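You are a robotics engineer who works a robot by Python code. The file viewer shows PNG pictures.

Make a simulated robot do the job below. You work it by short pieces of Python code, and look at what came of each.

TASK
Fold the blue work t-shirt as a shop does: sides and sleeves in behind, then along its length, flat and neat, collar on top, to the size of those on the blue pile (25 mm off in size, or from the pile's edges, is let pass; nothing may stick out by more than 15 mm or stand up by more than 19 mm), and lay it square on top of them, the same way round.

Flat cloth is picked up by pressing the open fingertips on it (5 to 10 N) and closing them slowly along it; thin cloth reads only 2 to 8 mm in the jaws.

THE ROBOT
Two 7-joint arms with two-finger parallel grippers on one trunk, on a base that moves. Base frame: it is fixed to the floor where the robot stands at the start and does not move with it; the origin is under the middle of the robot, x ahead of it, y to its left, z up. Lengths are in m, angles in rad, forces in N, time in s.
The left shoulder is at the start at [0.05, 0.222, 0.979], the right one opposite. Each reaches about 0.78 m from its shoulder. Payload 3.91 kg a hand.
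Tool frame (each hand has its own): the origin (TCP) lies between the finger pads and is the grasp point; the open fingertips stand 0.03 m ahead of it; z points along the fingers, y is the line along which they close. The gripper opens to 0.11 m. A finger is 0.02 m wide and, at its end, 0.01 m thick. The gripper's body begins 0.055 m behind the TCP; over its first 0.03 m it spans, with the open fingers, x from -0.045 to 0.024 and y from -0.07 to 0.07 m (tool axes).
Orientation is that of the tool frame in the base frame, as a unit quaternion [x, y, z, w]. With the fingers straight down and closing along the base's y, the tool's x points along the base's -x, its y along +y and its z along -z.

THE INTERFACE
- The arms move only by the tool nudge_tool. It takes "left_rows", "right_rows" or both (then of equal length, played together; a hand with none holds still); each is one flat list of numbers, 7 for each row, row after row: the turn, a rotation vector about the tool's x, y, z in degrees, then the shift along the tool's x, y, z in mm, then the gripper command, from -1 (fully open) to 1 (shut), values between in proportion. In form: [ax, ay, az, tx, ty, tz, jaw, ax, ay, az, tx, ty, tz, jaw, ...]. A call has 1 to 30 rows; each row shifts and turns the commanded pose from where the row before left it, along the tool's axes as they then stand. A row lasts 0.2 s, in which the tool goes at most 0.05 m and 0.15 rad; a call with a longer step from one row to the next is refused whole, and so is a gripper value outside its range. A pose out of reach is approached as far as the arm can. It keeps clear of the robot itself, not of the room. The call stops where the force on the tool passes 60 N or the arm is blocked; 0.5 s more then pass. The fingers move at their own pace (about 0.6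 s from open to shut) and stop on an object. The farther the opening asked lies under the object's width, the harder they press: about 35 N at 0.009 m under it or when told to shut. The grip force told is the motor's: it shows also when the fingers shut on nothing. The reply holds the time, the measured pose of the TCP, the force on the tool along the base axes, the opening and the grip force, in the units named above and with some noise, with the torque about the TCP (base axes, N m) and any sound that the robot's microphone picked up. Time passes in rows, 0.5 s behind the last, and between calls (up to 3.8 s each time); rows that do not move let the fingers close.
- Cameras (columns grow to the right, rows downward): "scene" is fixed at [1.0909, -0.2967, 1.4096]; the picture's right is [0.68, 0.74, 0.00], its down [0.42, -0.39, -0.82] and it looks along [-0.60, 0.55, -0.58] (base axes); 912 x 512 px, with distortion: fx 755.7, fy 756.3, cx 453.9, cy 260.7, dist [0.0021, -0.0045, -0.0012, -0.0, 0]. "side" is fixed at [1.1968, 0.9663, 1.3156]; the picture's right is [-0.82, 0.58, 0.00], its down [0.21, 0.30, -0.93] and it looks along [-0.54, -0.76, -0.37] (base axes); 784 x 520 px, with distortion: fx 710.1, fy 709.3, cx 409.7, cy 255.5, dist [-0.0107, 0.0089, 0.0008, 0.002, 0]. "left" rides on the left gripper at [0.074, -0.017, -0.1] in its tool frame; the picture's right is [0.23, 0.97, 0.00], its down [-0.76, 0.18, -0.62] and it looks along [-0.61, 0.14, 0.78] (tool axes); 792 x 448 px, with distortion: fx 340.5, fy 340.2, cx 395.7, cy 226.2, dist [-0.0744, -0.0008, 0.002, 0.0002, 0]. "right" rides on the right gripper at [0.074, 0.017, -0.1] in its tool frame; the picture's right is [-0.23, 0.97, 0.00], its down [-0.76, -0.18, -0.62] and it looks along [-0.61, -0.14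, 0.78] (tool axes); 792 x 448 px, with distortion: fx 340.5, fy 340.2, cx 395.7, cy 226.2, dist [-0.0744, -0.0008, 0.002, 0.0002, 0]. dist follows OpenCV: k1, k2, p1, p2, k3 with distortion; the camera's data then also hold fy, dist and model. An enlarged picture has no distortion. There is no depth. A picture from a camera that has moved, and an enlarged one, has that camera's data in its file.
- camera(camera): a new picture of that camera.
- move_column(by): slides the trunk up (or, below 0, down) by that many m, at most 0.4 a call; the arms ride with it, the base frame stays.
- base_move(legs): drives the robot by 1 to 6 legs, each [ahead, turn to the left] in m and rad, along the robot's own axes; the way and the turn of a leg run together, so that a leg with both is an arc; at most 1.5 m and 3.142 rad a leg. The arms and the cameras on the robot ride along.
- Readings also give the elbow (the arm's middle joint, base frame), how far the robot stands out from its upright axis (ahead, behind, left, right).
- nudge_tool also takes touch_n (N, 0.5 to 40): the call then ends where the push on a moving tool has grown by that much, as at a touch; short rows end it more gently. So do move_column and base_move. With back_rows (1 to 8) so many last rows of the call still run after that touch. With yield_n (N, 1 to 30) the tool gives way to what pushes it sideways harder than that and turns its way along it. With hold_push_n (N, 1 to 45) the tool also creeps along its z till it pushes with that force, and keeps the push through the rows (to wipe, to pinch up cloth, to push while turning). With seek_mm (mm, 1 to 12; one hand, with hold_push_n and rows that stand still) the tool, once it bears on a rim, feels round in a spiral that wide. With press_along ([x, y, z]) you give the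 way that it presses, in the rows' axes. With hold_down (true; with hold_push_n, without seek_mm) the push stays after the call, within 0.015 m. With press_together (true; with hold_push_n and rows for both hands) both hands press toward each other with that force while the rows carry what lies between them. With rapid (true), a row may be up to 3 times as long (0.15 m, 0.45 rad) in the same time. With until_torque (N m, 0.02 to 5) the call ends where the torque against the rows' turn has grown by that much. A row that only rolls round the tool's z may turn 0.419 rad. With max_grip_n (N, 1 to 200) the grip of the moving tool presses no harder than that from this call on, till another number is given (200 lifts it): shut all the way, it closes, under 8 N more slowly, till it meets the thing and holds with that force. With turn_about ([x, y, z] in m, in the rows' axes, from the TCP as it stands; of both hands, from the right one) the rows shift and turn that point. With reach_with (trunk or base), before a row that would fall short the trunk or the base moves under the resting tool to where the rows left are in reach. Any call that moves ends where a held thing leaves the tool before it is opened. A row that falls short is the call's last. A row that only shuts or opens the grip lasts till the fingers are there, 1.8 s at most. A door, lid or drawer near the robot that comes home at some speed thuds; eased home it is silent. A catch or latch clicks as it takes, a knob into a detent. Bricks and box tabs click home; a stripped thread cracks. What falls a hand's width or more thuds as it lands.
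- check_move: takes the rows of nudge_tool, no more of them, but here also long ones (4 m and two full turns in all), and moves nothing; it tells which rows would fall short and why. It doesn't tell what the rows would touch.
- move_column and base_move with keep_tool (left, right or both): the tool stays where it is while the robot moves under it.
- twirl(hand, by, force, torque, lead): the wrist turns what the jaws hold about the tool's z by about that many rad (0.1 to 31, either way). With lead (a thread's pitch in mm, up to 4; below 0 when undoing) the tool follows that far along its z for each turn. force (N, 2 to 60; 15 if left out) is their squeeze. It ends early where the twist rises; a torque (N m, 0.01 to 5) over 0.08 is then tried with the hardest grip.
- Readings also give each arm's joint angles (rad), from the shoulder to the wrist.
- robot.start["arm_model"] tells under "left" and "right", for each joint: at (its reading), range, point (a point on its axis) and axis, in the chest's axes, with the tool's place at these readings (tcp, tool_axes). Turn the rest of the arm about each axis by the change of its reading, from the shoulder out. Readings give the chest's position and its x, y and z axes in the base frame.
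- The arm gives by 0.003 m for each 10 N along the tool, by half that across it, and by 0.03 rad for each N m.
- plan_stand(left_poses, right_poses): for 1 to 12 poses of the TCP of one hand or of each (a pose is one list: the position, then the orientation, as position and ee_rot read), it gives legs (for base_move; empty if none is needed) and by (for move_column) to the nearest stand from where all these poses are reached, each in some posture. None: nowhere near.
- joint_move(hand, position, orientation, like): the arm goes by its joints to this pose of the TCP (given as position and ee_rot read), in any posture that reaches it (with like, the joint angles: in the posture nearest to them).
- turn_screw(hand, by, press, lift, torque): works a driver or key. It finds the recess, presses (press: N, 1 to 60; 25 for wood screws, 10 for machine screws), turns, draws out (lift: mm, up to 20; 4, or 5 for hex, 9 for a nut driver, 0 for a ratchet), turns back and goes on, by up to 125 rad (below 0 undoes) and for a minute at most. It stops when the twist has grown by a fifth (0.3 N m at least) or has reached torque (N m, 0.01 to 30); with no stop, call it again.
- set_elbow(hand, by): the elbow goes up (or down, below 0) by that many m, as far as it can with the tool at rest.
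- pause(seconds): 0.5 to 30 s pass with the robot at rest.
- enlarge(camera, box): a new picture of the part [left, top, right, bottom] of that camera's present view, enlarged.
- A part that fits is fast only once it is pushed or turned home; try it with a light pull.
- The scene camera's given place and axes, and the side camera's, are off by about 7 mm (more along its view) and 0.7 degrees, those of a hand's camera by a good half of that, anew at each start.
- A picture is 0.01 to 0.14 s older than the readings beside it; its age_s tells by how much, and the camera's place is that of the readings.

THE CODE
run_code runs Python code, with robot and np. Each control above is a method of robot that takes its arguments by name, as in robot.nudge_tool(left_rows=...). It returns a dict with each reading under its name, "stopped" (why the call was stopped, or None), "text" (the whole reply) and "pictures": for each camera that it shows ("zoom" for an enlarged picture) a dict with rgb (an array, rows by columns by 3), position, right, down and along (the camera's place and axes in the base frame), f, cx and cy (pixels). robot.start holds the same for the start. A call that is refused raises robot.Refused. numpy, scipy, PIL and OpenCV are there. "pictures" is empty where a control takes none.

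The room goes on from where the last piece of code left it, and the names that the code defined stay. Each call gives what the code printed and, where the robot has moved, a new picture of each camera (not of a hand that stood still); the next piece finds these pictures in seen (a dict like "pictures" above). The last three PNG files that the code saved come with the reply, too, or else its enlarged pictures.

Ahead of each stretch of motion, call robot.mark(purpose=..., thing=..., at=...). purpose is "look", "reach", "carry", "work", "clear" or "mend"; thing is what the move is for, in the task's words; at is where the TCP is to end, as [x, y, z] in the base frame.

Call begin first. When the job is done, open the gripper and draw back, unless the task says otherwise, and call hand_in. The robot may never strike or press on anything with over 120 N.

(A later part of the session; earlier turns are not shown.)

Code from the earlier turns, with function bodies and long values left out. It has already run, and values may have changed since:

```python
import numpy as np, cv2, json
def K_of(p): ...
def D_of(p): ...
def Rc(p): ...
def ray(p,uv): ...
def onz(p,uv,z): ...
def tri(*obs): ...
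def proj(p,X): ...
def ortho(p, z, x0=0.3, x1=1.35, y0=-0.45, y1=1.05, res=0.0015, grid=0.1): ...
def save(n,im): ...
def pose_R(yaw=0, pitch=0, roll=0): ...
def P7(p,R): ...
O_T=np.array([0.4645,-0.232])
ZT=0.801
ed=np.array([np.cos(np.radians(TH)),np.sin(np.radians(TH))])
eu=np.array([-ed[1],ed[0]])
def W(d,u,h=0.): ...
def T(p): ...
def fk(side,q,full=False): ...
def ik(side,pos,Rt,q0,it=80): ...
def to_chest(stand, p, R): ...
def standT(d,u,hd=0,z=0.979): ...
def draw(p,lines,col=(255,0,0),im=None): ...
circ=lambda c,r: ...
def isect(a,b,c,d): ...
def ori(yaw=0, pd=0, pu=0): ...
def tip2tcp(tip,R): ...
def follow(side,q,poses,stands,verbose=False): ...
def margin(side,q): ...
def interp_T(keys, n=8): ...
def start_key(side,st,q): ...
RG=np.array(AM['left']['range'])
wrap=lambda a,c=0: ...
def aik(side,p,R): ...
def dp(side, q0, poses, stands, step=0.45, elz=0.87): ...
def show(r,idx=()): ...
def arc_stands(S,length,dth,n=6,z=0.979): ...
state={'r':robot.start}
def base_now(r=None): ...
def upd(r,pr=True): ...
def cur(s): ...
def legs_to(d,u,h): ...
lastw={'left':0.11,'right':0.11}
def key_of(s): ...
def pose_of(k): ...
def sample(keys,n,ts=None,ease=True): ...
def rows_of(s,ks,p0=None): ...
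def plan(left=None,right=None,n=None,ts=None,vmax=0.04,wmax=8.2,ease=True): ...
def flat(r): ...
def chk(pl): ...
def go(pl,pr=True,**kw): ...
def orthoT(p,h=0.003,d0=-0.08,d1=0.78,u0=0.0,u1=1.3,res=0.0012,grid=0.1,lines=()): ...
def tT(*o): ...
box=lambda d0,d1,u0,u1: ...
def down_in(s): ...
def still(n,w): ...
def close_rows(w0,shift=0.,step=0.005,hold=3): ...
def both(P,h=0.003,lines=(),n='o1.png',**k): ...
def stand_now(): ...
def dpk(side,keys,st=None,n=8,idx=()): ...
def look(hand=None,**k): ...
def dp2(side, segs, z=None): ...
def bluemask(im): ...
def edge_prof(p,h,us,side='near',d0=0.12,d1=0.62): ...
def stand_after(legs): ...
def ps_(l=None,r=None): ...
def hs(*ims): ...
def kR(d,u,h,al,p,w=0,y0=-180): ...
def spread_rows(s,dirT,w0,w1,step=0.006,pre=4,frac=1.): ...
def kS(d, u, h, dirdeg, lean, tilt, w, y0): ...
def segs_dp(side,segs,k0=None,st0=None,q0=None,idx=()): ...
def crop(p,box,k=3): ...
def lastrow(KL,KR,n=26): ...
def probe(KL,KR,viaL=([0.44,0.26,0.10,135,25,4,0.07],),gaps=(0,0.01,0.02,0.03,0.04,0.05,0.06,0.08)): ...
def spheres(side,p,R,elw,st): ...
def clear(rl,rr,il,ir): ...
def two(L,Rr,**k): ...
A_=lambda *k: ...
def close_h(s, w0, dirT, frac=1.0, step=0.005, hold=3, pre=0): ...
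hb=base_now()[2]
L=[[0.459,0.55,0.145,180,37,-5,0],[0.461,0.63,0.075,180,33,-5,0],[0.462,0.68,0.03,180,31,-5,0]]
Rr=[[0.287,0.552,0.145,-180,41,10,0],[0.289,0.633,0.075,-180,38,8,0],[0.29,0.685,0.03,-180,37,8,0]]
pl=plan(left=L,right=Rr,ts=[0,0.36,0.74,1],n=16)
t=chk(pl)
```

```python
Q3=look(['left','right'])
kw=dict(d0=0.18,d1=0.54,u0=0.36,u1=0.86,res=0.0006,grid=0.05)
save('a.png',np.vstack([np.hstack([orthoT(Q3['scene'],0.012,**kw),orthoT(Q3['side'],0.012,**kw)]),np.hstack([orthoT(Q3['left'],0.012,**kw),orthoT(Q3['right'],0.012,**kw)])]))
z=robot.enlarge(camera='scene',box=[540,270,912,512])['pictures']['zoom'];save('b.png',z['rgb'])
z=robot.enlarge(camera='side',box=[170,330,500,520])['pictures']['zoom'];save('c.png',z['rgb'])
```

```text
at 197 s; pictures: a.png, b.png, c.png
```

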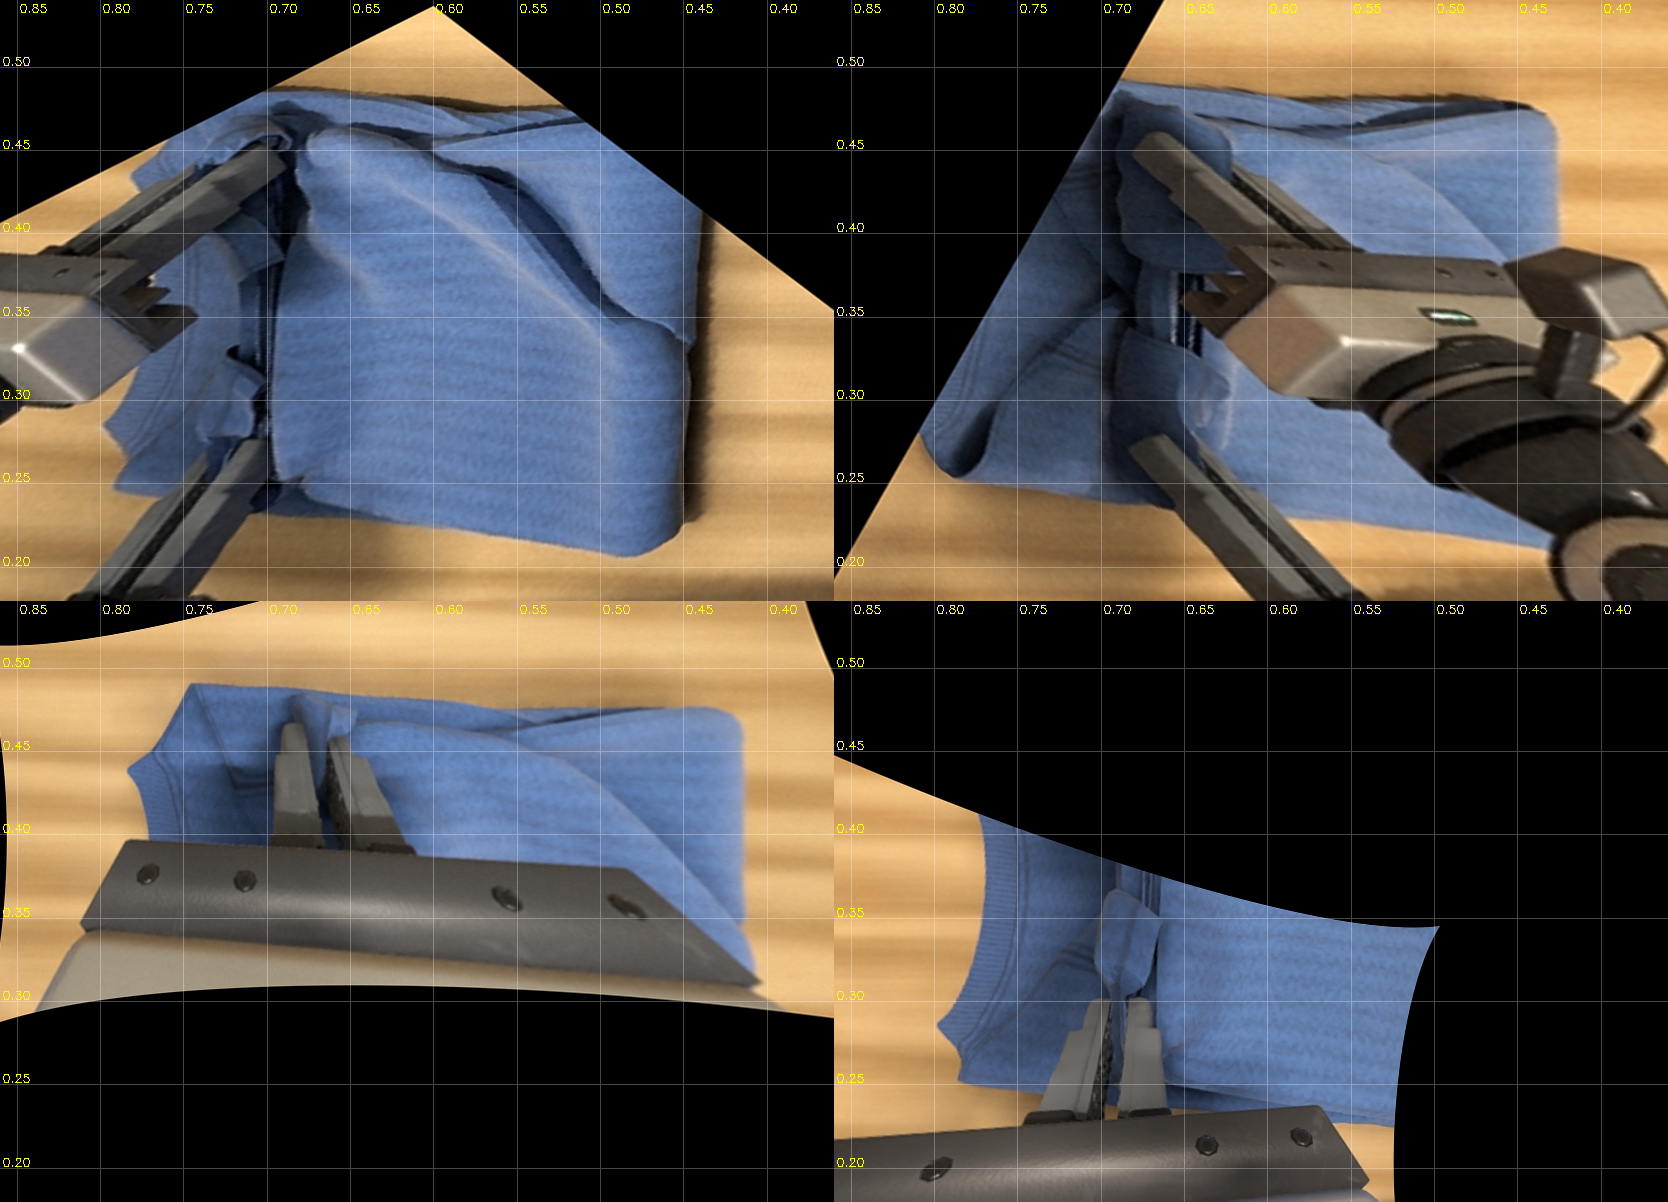

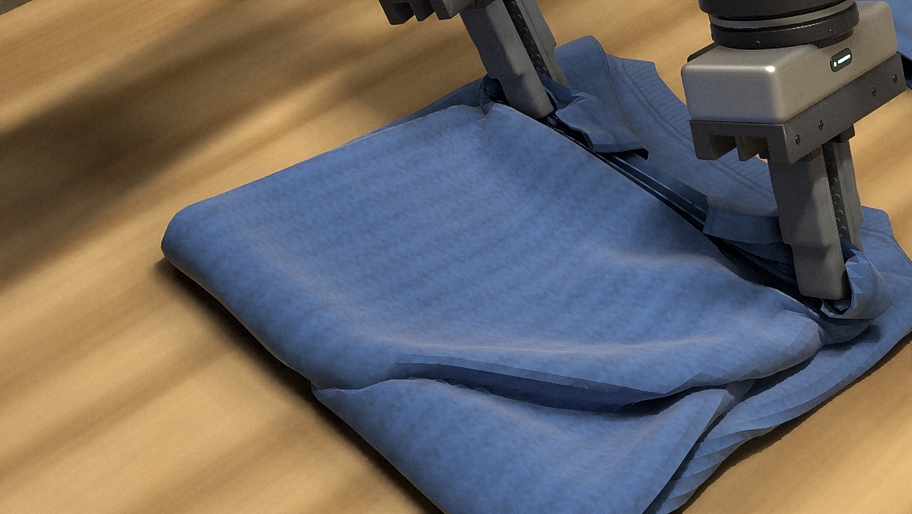

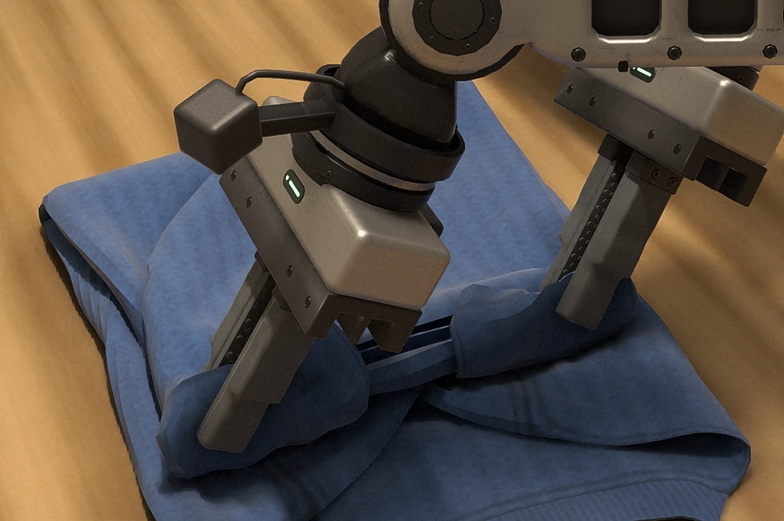

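```python
L=[[0.465,0.690,0.022,180,31,-5,0]];Rr=[[0.289,0.692,0.022,-180,37,8,0]]
pl=plan(left=L,right=Rr,n=3);chk(pl);r=go(pl)
robot.mark(purpose='clear',thing='hem of the blue t-shirt',at=[float(v) for v in pose_of([0.465,0.73,0.065,180,31,-3])[0]])
L=[[0.465,0.708,0.022,180,31,-5,0.045],[0.465,0.708,0.022,180,31,-5,0.045],[0.465,0.728,0.037,180,31,-4,0.045],[0.465,0.735,0.07,180,31,-3,0.045]]
Rr=[[0.289,0.710,0.022,-180,37,8,0.045],[0.289,0.710,0.022,-180,37,8,0.045],[0.289,0.730,0.037,-180,38,9,0.045],[0.289,0.735,0.07,-180,38,10,0.045]]
pl=plan(left=L,right=Rr,ts=[0,0.35,0.45,0.75,1],n=11,ease=False);t=chk(pl)
if 'every row' in t: r=go(pl)
```

```text
check 3 every row is in reach
t 198.1 stopped None base [-0.156  0.428 15.659] chest z 0.9781
  left tip [0.465  0.6891 0.0235] w 0.0081 g 10.7 F [-3.3, -0.8, 1.7] q [1.681, 0.344, -1.66, 1.045, -1.609, 1.051, 0.468]
  right tip [0.2887 0.692  0.0229] w 0.0074 g 6.8 F [0.4, -1.6, 1.0] q [1.925, -0.248, -1.89, 1.33, -1.808, 1.312, 1.922]
check 11 every row is in reach
t 200.8 stopped None base [-0.156  0.428 15.659] chest z 0.978
  left tip [0.4653 0.7366 0.0685] w 0.0456 g 0.0 F [-0.3, 0.7, 0.0] q [1.745, 0.377, -1.625, 0.96, -1.564, 1.143, 0.326]
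  right tip [0.2887 0.7351 0.0692] w 0.0456 g 0.0 F [-0.8, -1.0, -2.8] q [1.957, -0.36, -1.815, 1.103, -1.766, 1.335, 1.789]
at 201 s; pictures: scene, right, left, side
```

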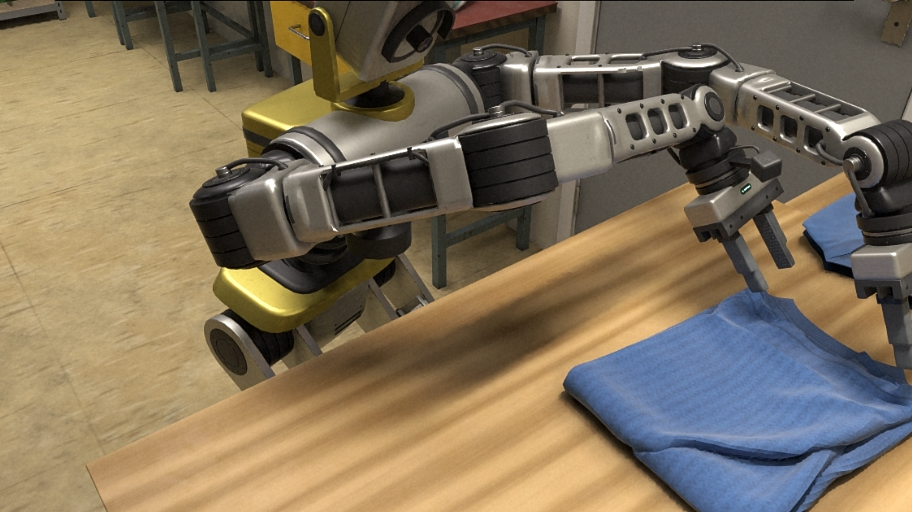

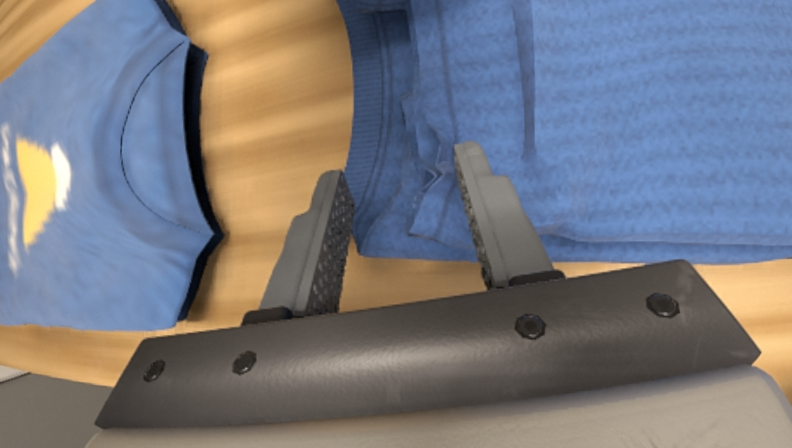

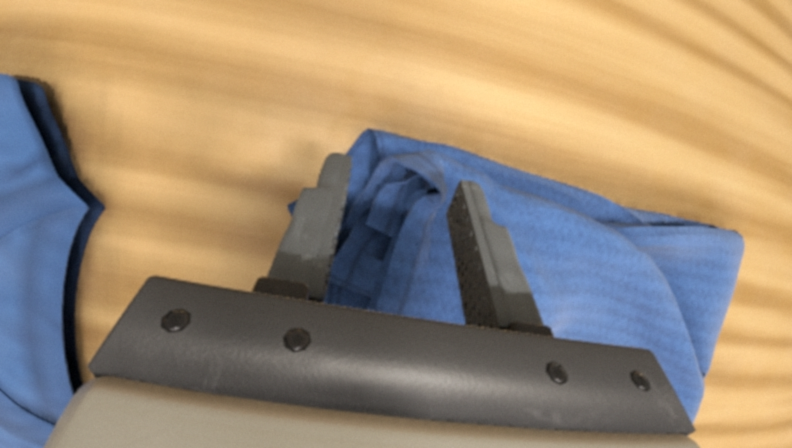

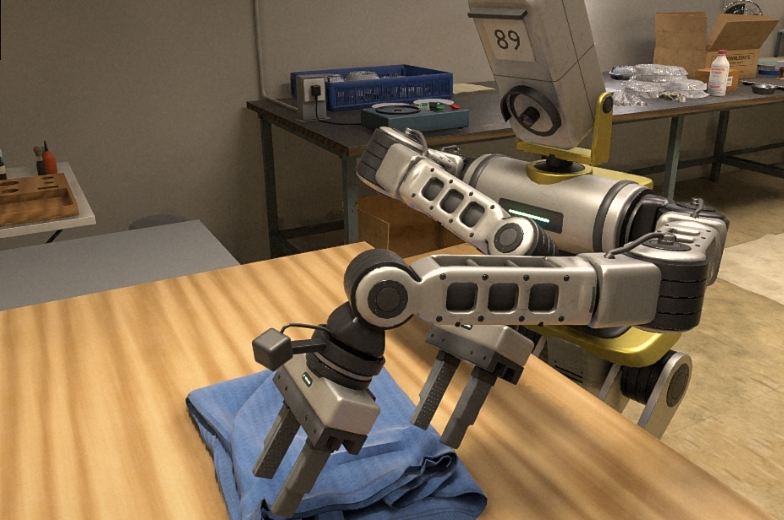

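```python
Q4=look(['left','right'])
kw=dict(d0=0.18,d1=0.54,u0=0.36,u1=0.86,res=0.0006,grid=0.05)
save('a.png',np.vstack([np.hstack([orthoT(Q4['scene'],0.015,**kw),orthoT(Q4['side'],0.015,**kw)]),np.hstack([orthoT(Q4['left'],0.015,**kw),orthoT(Q4['right'],0.015,**kw)])]))
zs4=robot.enlarge(camera='scene',box=[540,270,912,512])['pictures']['zoom'];save('b.png',zs4['rgb'])
zd4=robot.enlarge(camera='side',box=[170,330,500,520])['pictures']['zoom'];save('c.png',zd4['rgb'])
```

```text
at 201 s; pictures: a.png, b.png, c.png
```

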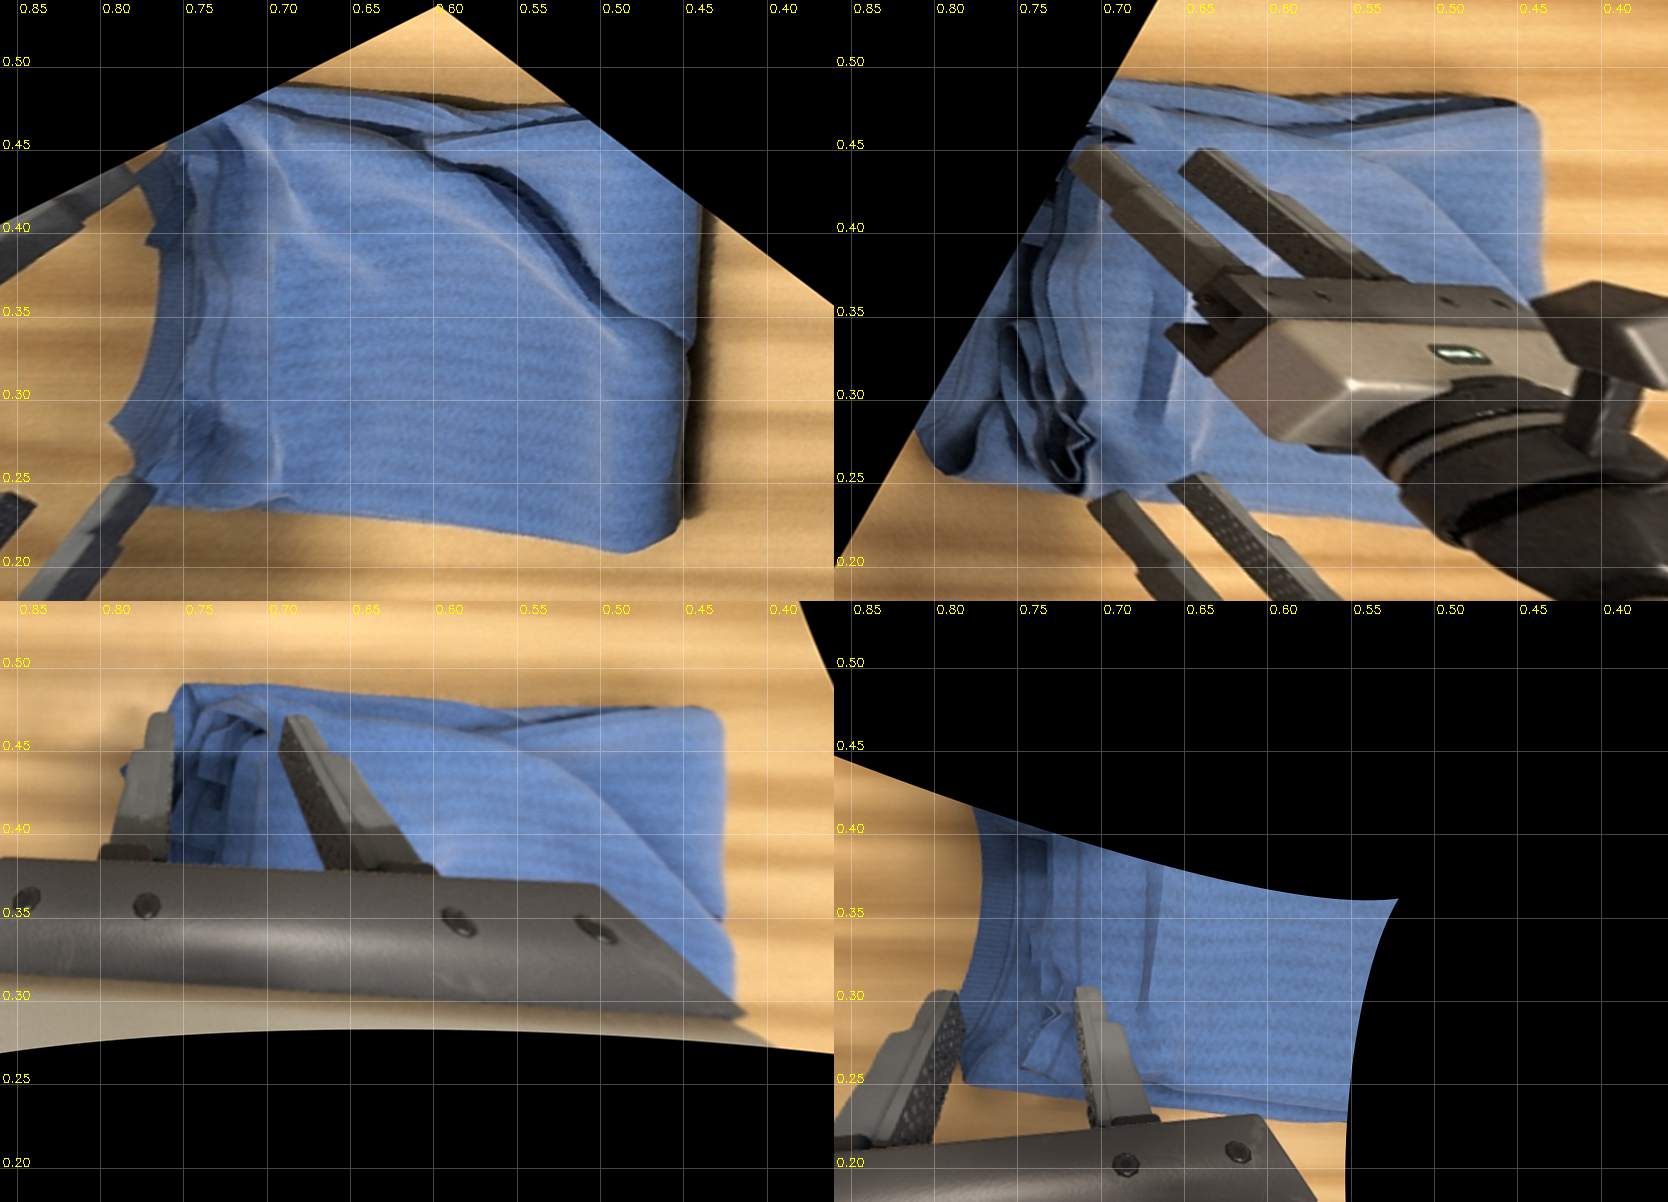

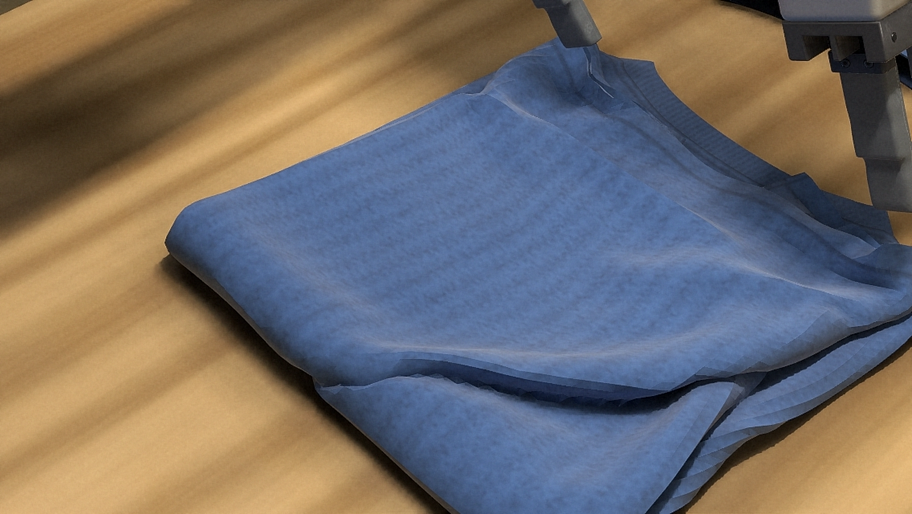

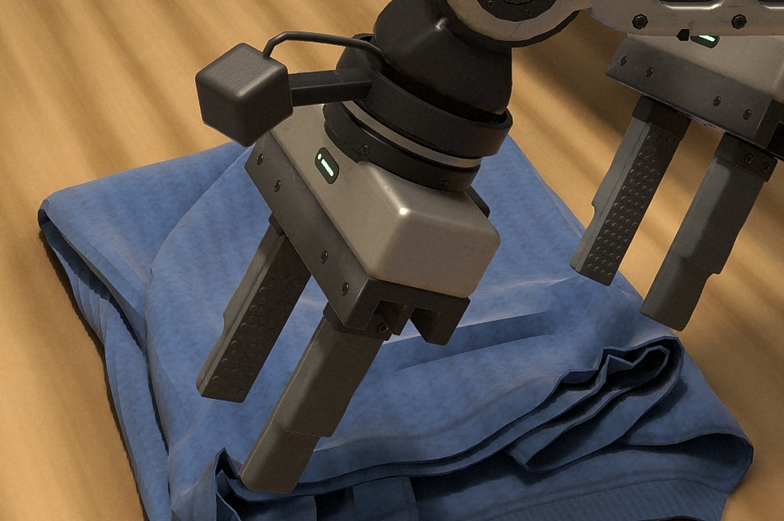

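```python
def box_for(p,pts,m=10):
    uv=proj(p,np.array([W(*x) for x in pts]));H,Wd=p['rgb'].shape[:2]
    return [int(max(0,uv[:,0].min()-m)),int(max(0,uv[:,1].min()-m)),int(min(Wd,uv[:,0].max()+m)),int(min(H,uv[:,1].max()+m))]
def rawortho(p,h,d0,d1,u0,u1,res,off=(0,0)):
    ds=np.arange(d1,d0,-res);us=np.arange(u1,u0,-res);Dg,Ug=np.meshgrid(ds+off[0],us+off[1],indexing='ij')
    XY=O_T+Dg.reshape(-1,1)*ed+Ug.reshape(-1,1)*eu
    uv=proj(p,np.c_[XY,np.full(len(XY),ZT+h)]).astype(np.float32)
    if 'gray' not in p: p['gray']=np.log(p['rgb'].astype(np.float32).mean(2)+8)
    return cv2.remap(p['gray'],uv[:,0].reshape(Dg.shape),uv[:,1].reshape(Dg.shape),cv2.INTER_LINEAR,borderValue=np.nan)
def hp(a,s1=1.0,s2=5):
    m=np.isfinite(a).astype(np.float32);a=np.nan_to_num(a);g=lambda x,s:cv2.GaussianBlur(x,(0,0),s)
    x=(g(a*m,s1)/(g(m,s1)+1e-6)-g(a*m,s2)/(g(m,s2)+1e-6))*m
    return x/np.sqrt(g(x*x,s2*1.5)+1e-6)
def sweep(pa,pb,hs_,reg,res=0.0007,win=9,offb=(0,0),s1=1.0,s2=5):
    C=[]
    for h in hs_:
        a=hp(rawortho(pa,h,*reg,res),s1,s2);b=hp(rawortho(pb,h,*reg,res,offb),s1,s2);C.append(cv2.GaussianBlur(a*b,(0,0),win))
    return np.array(C)
def hmap(C,hs_,reg,res,thr=0.25,lo=0,hi=0.045,k=1):
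    H=np.array(hs_)[C.argmax(0)];S=C.max(0);im=cv2.applyColorMap(np.clip((H-lo)/(hi-lo)*255,0,255).astype(np.uint8),cv2.COLORMAP_TURBO)[:,:,::-1].copy();im[S<thr]=0
    d0,d1,u0,u1=reg
    for d in np.arange(np.ceil(d0/0.025)*0.025,d1,0.025):
        for u in np.arange(np.ceil(u0/0.025)*0.025,u1,0.025):
            i,j=int((d1-d)/res),int((u1-u)/res)
            if 0<=i<H.shape[0] and 0<=j<H.shape[1] and S[i,j]>=thr: cv2.putText(im,f'{H[i,j]*1000:.0f}',(j-8,i+4),0,0.4,(255,255,255),1)
    for d in np.arange(np.ceil(d0/0.05)*0.05,d1,0.05): cv2.putText(im,f'{d:.2f}',(2,int((d1-d)/res)),0,0.4,(255,255,0),1)
    for u in np.arange(np.ceil(u0/0.05)*0.05,u1,0.05): cv2.putText(im,f'{u:.2f}',(int((u1-u)/res)-12,12),0,0.4,(255,255,0),1)
    return im,H,S
reg=(0.18,0.52,0.38,0.84);res=0.0007
# offset between the fixed cameras, from the table's own grain
a=hp(rawortho(Q4['scene'],0,0.02,0.2,0.15,0.45,0.001),1.5,10);b=hp(rawortho(Q4['side'],0,0.02,0.2,0.15,0.45,0.001),1.5,10)
print(cv2.phaseCorrelate(a.astype(np.float32),b.astype(np.float32)))
print('nose near corner',tT((Q4['scene'],(575,370)),(Q4['side'],(372,345))))
print('near hem corner',tT((zd4,(678,340)),(Q4['right'],(412,233))))
print('near hem kink',tT((zd4,(606,348)),(Q4['right'],(445,172))))
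print('near shoulder',tT((zd4,(752,448)),(Q4['right'],(357,252))))
print('far hem tip',tT((zd4,(222,449)),(Q4['left'],(441,195))))
zl4=robot.enlarge(camera='left',box=[280,100,560,320])['pictures']['zoom'];zr4=robot.enlarge(camera='right',box=[320,60,620,280])['pictures']['zoom']
save('a.png',zl4['rgb']);save('b.png',zr4['rgb'])
hs_=np.arange(-0.006,0.05,0.001)
C=sweep(zs4,zd4,hs_,reg,res,win=10,offb=(0.005,0));im,H,S=hmap(C,hs_,reg,res,0.2);save('c.png',im)
```

```text
((-18.860254628312134, 0.018161950875708044), 0.014641806110739708)
nose near corner (array([0.223 , 0.4704, 0.0301]), [0.0007, 0.0007])
near hem corner (array([0.2607, 0.7403, 0.0382]), [0.001, 0.001])
near hem kink (array([0.2891, 0.7209, 0.0321]), [0.0028, 0.0028])
near shoulder (array([0.2513, 0.7868, 0.0079]), [0.0008, 0.0008])
far hem tip (array([0.4609, 0.7053, 0.0362]), [0.0008, 0.0008])
at 201 s; pictures: a.png, b.png, c.png
```

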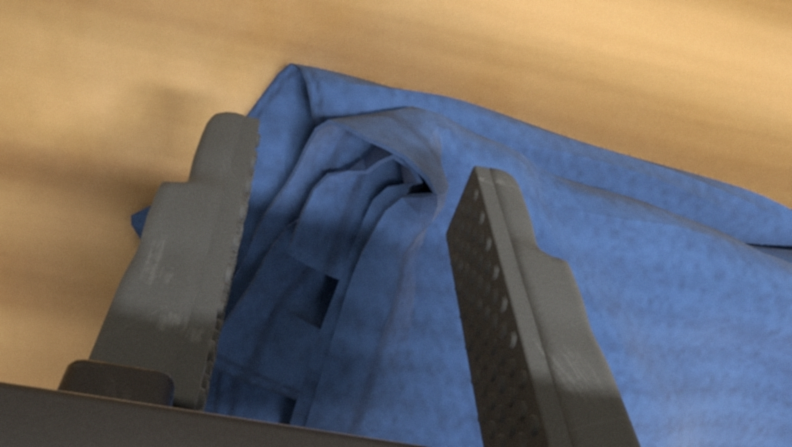

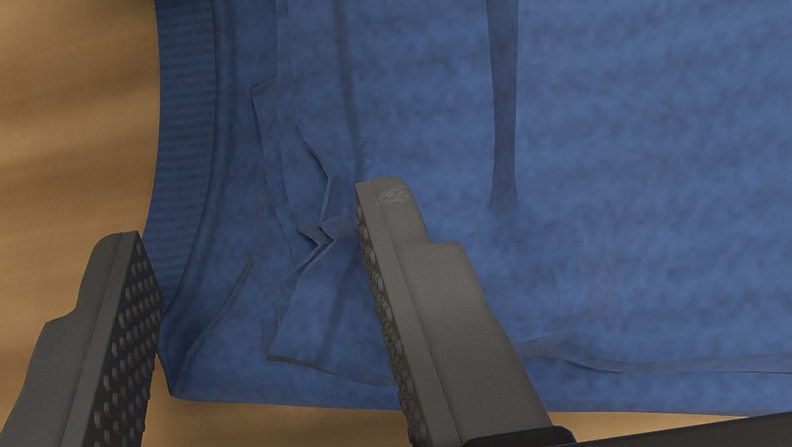

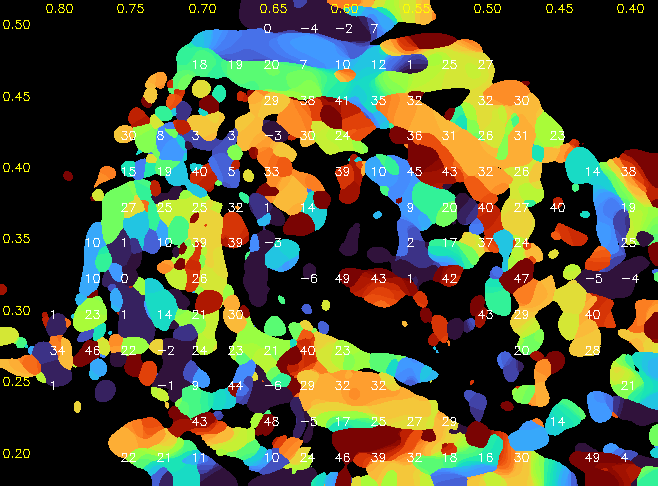

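```python
rg=(0.27,0.33,0.50,0.58)
for od in np.arange(-0.004,0.012,0.001):
    C=sweep(zs4,zd4,np.arange(0.005,0.035,0.001),rg,0.0006,win=14,offb=(od,0),s1=1.2,s2=4);print(round(od,4),C.max(0).mean().round(3),np.median(0.005+0.001*C.argmax(0)))
print(T(zs4['position']),T(zd4['position']))
```

```text
-0.004 0.138 0.023000000000000003
-0.003 0.149 0.022000000000000002
-0.002 0.164 0.017
-0.001 0.17 0.015
0.0 0.15 0.015
0.001 0.133 0.012
0.002 0.124 0.01
0.003 0.106 0.01
0.004 0.101 0.0125
0.005 0.113 0.018000000000000002
0.006 0.128 0.018000000000000002
0.007 0.154 0.031000000000000003
0.008 0.172 0.030000000000000002
0.009 0.186 0.026000000000000002
0.01 0.184 0.026000000000000002
0.011 0.167 0.018000000000000002
[ 0.6297142  -0.00480398  0.6086    ] [0.61495824 1.26254209 0.5146    ]
at 201 s; pictures: none, as the robot has not moved
```

```python
KL=[0.464,0.670,0.022,180,22,2,0];KR=[0.279,0.672,0.022,-180,24,2,0]
pl=plan(left=[[0.464,0.685,0.058,180,25,0,0.005],KL],right=[[0.282,0.685,0.058,-180,29,5,0.005],KR],n=8);t=chk(pl)
pc=plan(left=[KL,[0.464,0.713,0.013,180,22,2,0.085]],right=[KR,[0.279,0.715,0.013,-180,24,2,0.085]],n=20);t2=chk(pc)
if 'every row' in t and 'every row' in t2:
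    robot.mark(purpose='reach',thing='hem corners of the blue t-shirt',at=[float(v) for v in pose_of(KL)[0]])
    r=go(pl)
    pa=(np.array(down_in('left'))+np.array(down_in('right')));pa=[float(v) for v in pa/np.linalg.norm(pa)]
    robot.mark(purpose='work',thing='smooth the hem of the blue t-shirt flat',at=[float(v) for v in pose_of([0.464,0.712,0.013,180,22,2])[0]])
    r=upd(robot.nudge_tool(left_rows=spread_rows('left',(0,1),0,0.084,pre=4),right_rows=spread_rows('right',(0,1),0,0.084,pre=4),hold_push_n=7,press_along=pa))
    lastw['left']=lastw['right']=0.084
    z=robot.enlarge(camera='side',box=[170,330,500,520])['pictures']['zoom'];save('c.png',z['rgb'])
```

```text
check 8 left hand would fall short: row 7 (row 7: the arm would meet the other arm; short by 0.004 m and 0.0 rad; the last pose is in reach with the trunk moved by 0.1 m; with reach_with the robot looks for a place from which the rows are in reach)
check 20 left hand would fall short: row 9 (row 9: the arm would meet the other arm; short by 0.003 m and 0.0 rad; the last pose is in reach with the trunk moved by 0.2 m; with reach_with the robot looks for a place from which the rows are in reach)
right hand would fall short: row 18 (row 18: the arm would meet the other arm; short by 0.003 m and 0.0 rad; another posture of the arm reaches the last pose; with reach_with the robot looks for a place from which the rows are in reach)
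at 201 s; pictures: scene, side
```

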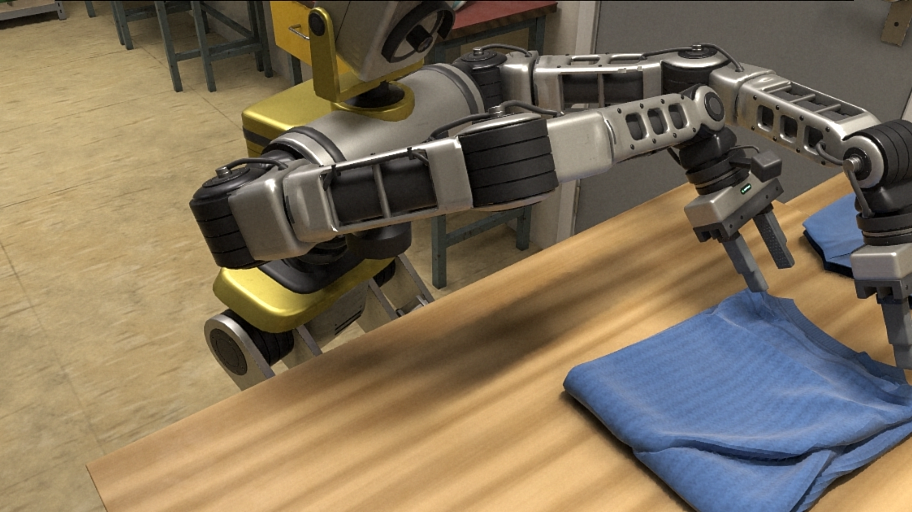

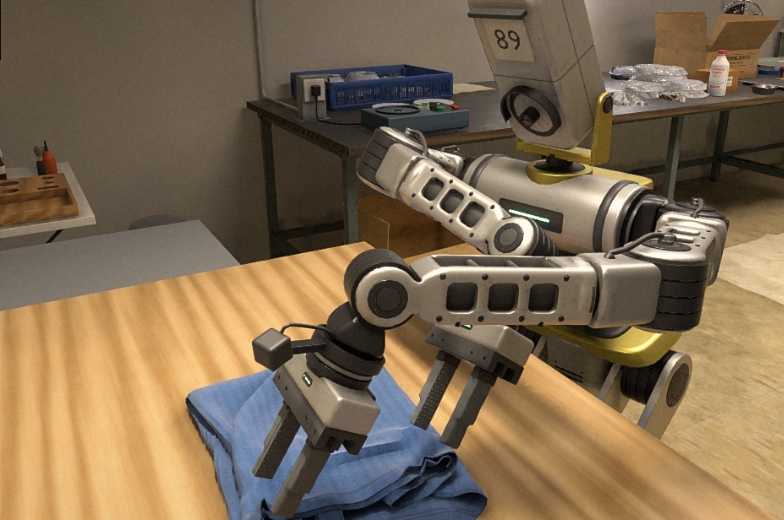

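```python
ok=None
for pl_,pr_ in((24,30),(24,33),(26,36),(22,36),(28,38)):
    KL=[0.464,0.670,0.024,180,pl_,2,0];KR=[0.279,0.672,0.024,-180,pr_,2.5,0]
    pl=plan(left=[[0.464,0.685,0.058,180,(pl_+31)/2,0,0.005],KL],right=[[0.282,0.685,0.058,-180,(pr_+38)/2,6,0.005],KR],n=8);t=chk(pl)
    pc=plan(left=[KL,[0.464,0.713,0.015,180,pl_,2,0.085]],right=[KR,[0.279,0.715,0.015,-180,pr_,2.5,0.085]],n=24);t2=chk(pc)
    if 'every row' in t and 'every row' in t2: ok=(pl_,pr_);break
print(ok)
```

```text
check 8 every row is in reach
check 24 every row is in reach
(24, 30)
at 201 s; pictures: scene, side
```

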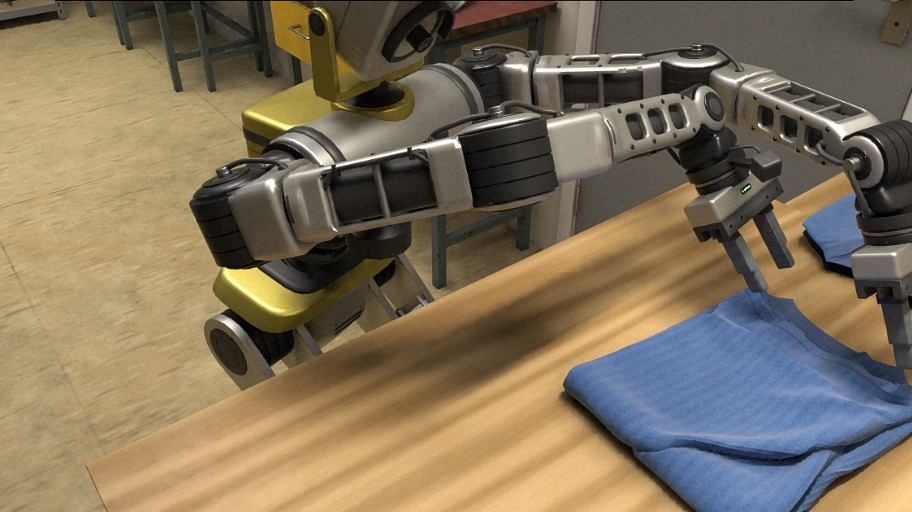

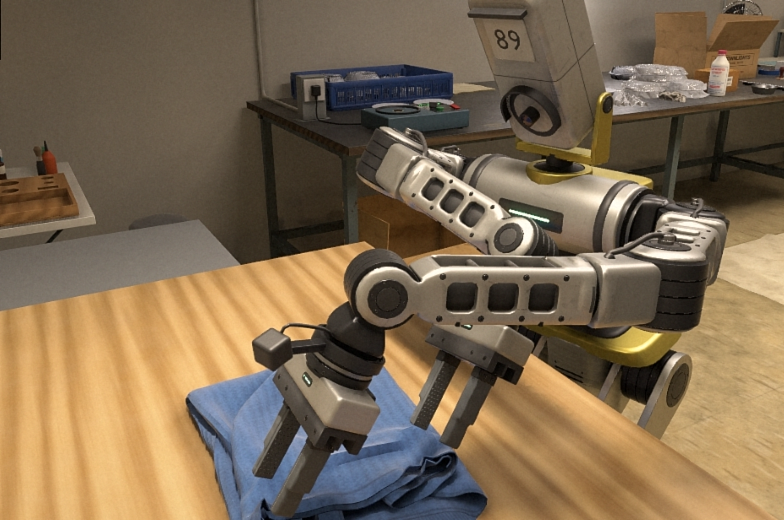

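```python
robot.mark(purpose='reach',thing='hem corners of the blue t-shirt',at=[float(v) for v in pose_of(KL)[0]])
r=go(pl)
def pa2():
    v=np.array(down_in('left'))+np.array(down_in('right'));return [float(x) for x in v/np.linalg.norm(v)]
robot.mark(purpose='work',thing='smooth the hem of the blue t-shirt flat',at=[float(v) for v in pose_of([0.464,0.712,0.014,180,24,2])[0]])
r=upd(robot.nudge_tool(left_rows=spread_rows('left',(0,1),0,0.084,pre=5),right_rows=spread_rows('right',(0,1),0,0.084,pre=5),hold_push_n=7,press_along=pa2()))
lastw['left']=lastw['right']=0.084
z=robot.enlarge(camera='side',box=[170,330,500,520])['pictures']['zoom'];save('c.png',z['rgb'])
```

```text
t 202.9 stopped None base [-0.156  0.428 15.659] chest z 0.978
  left tip [0.4645 0.6693 0.0248] w 0.0 g 26.7 F [-0.9, 1.3, 0.4] q [1.716, 0.164, -1.695, 0.864, -1.613, 1.223, 0.461]
  right tip [0.2785 0.6719 0.0244] w 0.0 g 27.6 F [0.1, -0.1, -0.5] q [1.913, -0.218, -1.831, 1.304, -1.686, 1.405, 1.806]
t 207.4 stopped None base [-0.156  0.428 15.659] chest z 0.9781
  left tip [0.4631 0.7141 0.0116] w 0.0822 g 0.9 F [-1.2, -1.5, 6.1] q [1.682, 0.25, -1.688, 0.864, -1.606, 1.189, 0.382]
  right tip [0.2782 0.7125 0.014 ] w 0.084 g 2.1 F [0.6, -3.9, 4.4] q [1.854, -0.384, -1.845, 1.042, -1.689, 1.407, 1.709]
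at 207 s; hardest press of base, trunk or arm so far: 34 N; pictures: scene, right, left, side, c.png
```

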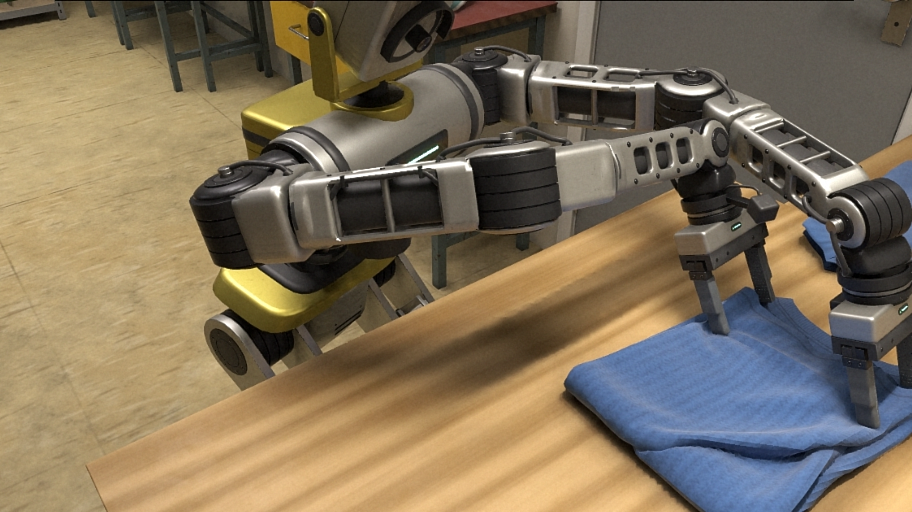

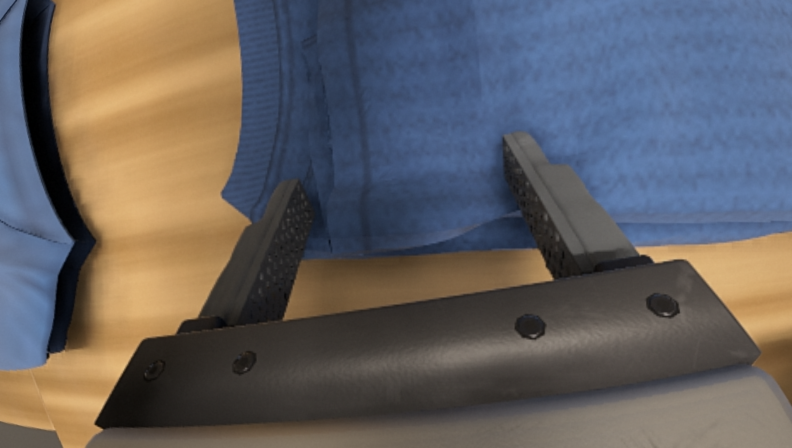

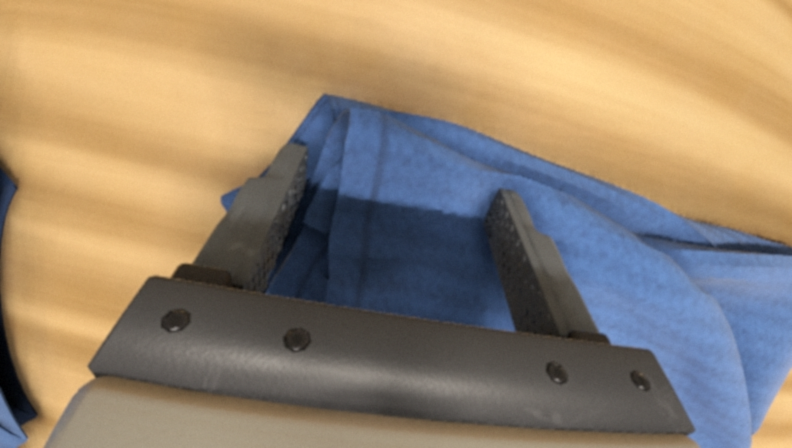

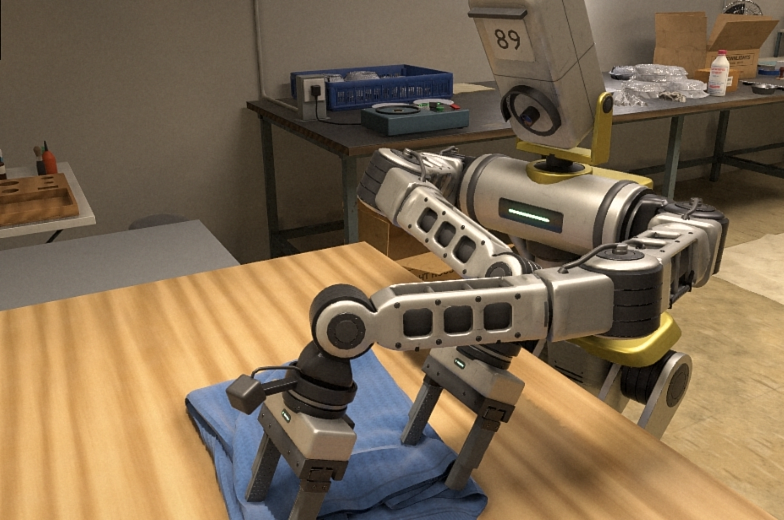

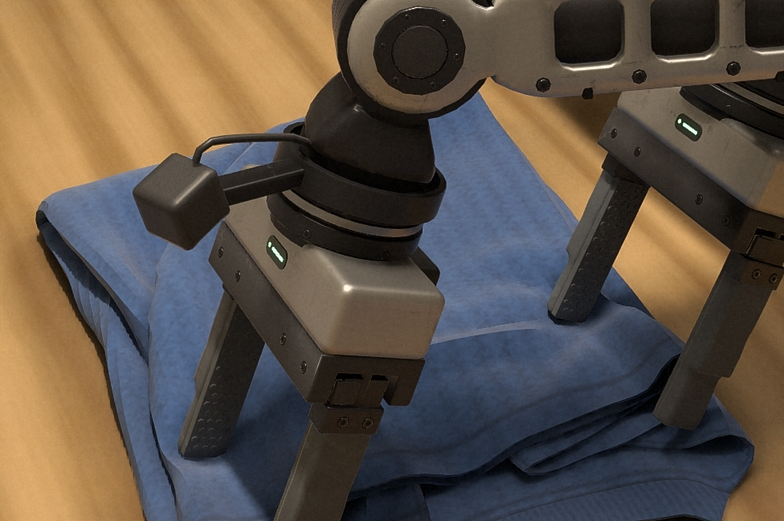

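```python
print(state['r']['text'])
z=robot.enlarge(camera='scene',box=[620,70,900,250])['pictures']['zoom'];save('a.png',z['rgb'])
z=robot.enlarge(camera='side',box=[380,200,620,380])['pictures']['zoom'];save('b.png',z['rgb'])
def clear_now():
    o=[spheres(s,*cur(s),np.array(state['r'][s+'_elbow']),stand_now()) for s in('left','right')]
    Dm=np.linalg.norm(o[0][0][:,None]-o[1][0][None],axis=2)-o[0][1][:,None]-o[1][1][None]
    res={}
    for i in range(len(Dm)):
        for j in range(Dm.shape[1]):
            k=o[0][2][i]+'-'+o[1][2][j];res[k]=min(res.get(k,9),Dm[i,j])
    return sorted([(round(float(v),3),k) for k,v in res.items()])[:5]
print(clear_now())
```

```text
time_s: 207.4
left_position: [0.9811, 0.4351, 0.84]
left_ee_rot: [0.977, -0.04, 0.21, -0.004]
left_contact_force: [-1.2, -1.5, 6.1]
left_moment: [-0.51, 0.07, -0.03]
left_gripper_width: 0.0822
left_grasp_force: 0.9
left_joint angles: [1.682, 0.25, -1.688, 0.864, -1.606, 1.189, 0.382]
left_elbow: [0.634, 0.54, 1.009]
right_position: [0.7939, 0.4512, 0.8408]
right_ee_rot: [0.963, -0.041, 0.265, -0.004]
right_contact_force: [0.6, -3.9, 4.4]
right_moment: [-0.39, -0.7, 0.18]
right_gripper_width: 0.084
right_grasp_force: 2.1
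right_joint angles: [1.854, -0.384, -1.845, 1.042, -1.689, 1.407, 1.709]
right_elbow: [0.667, 0.171, 1.048]
left joints allow a turn about the tool's z of: [3.316, -2.618]
right joints allow a turn about the tool's z of: [1.222, -0.175]
the right wrist leant on something, up to 34 N
trunk travel left (down, up): [-0.22, 0.262]
robot x, y, heading: [0.3495, 0.209, 0.178]
stands out: [0.71, 0.29, 0.34, 0.29]
chest position: [0.3455, 0.2071, 0.9781]
chest axes: [[0.9843, 0.1764, 0.0012], [-0.1764, 0.9843, 0.0006], [-0.0011, -0.0009, 1.0]]
hardest press of base, trunk or arm so far: 34 N
stops so far: 2
[(-0.044, 'fore-wrist'), (-0.031, 'fore-fore'), (-0.022, 'fore-flange'), (-0.012, 'fore-cam'), (-0.003, 'upper-wrist')]
at 208 s; hardest press of base, trunk or arm so far: 34 N; pictures: a.png, b.png
```

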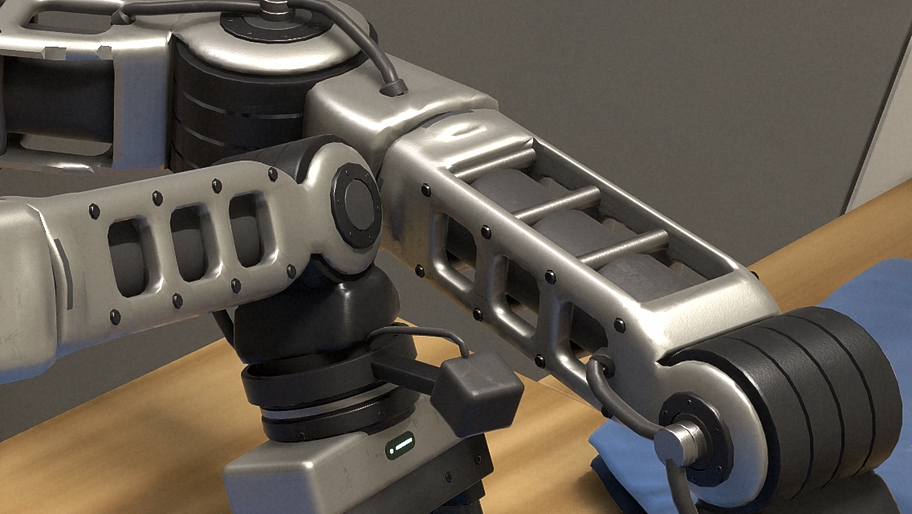

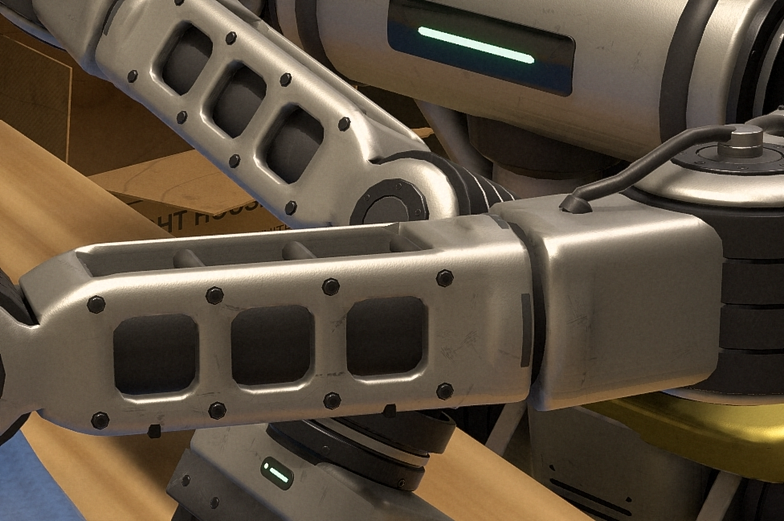

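```python
L=[[0.464,0.72,0.045,180,24,-5,0.084],[0.45,0.745,0.08,180,26,-8,0.07],[0.41,0.75,0.10,180,28,-8,0.05]]
Rr=[[0.277,0.705,0.048,-180,30,12,0.084],[0.285,0.63,0.08,-180,27,12,0.06],[0.32,0.54,0.095,-180,22,8,0.04]]
def path_clear(pl,st=None,step=1):
    out=[];rs={}
    for s in('left','right'):
        ks=pl['keys'].get(s,[key_of(s)]*pl['n']);ps=[pose_of(k) for k in ks];ss=[st or stand_now()]*len(ps)
        r=dp(s,state['r'][s+'_joint angles'],ps,ss);r['ps']=ps;r['ss']=ss;rs[s]=r
        if not r['ok']: return s+' '+str({k:v for k,v in r.items() if k in('at','why','D')})
    c=[clear(rs['left'],rs['right'],i,i) for i in range(0,pl['n'],step)]
    return 'margins',rs['left']['margin'],rs['right']['margin'],'D',rs['left']['Dmax'],rs['right']['Dmax'],[x[0] for x in c],min(c)
pl=plan(left=L,right=Rr,n=12);t=chk(pl);print(path_clear(pl))
if 'every row' in t:
    robot.mark(purpose='clear',thing='hem of the blue t-shirt',at=[float(v) for v in pose_of(Rr[-1])[0]])
    r=go(pl);print(clear_now(),[l for l in r['text'].split('\n') if 'leant' in l or 'hardest' in l])
```

```text
check 12 every row is in reach
Traceback (most recent call last):
  File "code111", line 12, in <module>
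    pl=plan(left=L,right=Rr,n=12);t=chk(pl);print(path_clear(pl))
                                                  ~~~~~~~~~~^^^^
  File "code111", line 8, in path_clear
    r=dp(s,state['r'][s+'_joint angles'],ps,ss);r['ps']=ps;r['ss']=ss;rs[s]=r
  File "code12", line 29, in dp
    Q,m,el,D=aik(side,*to_chest(st,p,R));Ds.append(D)
             ~~~^^^^^^^^^^^^^^^^^^^^^^^^
  File "code12", line 11, in aik
    q4=np.interp(-D,-D4,Q4);R4=Rot.from_euler('y',-q4);w0=E0+R4.apply(F0)
ValueError: object of too small depth for desired array
at 208 s; hardest press of base, trunk or arm so far: 34 N; pictures: scene, side
```

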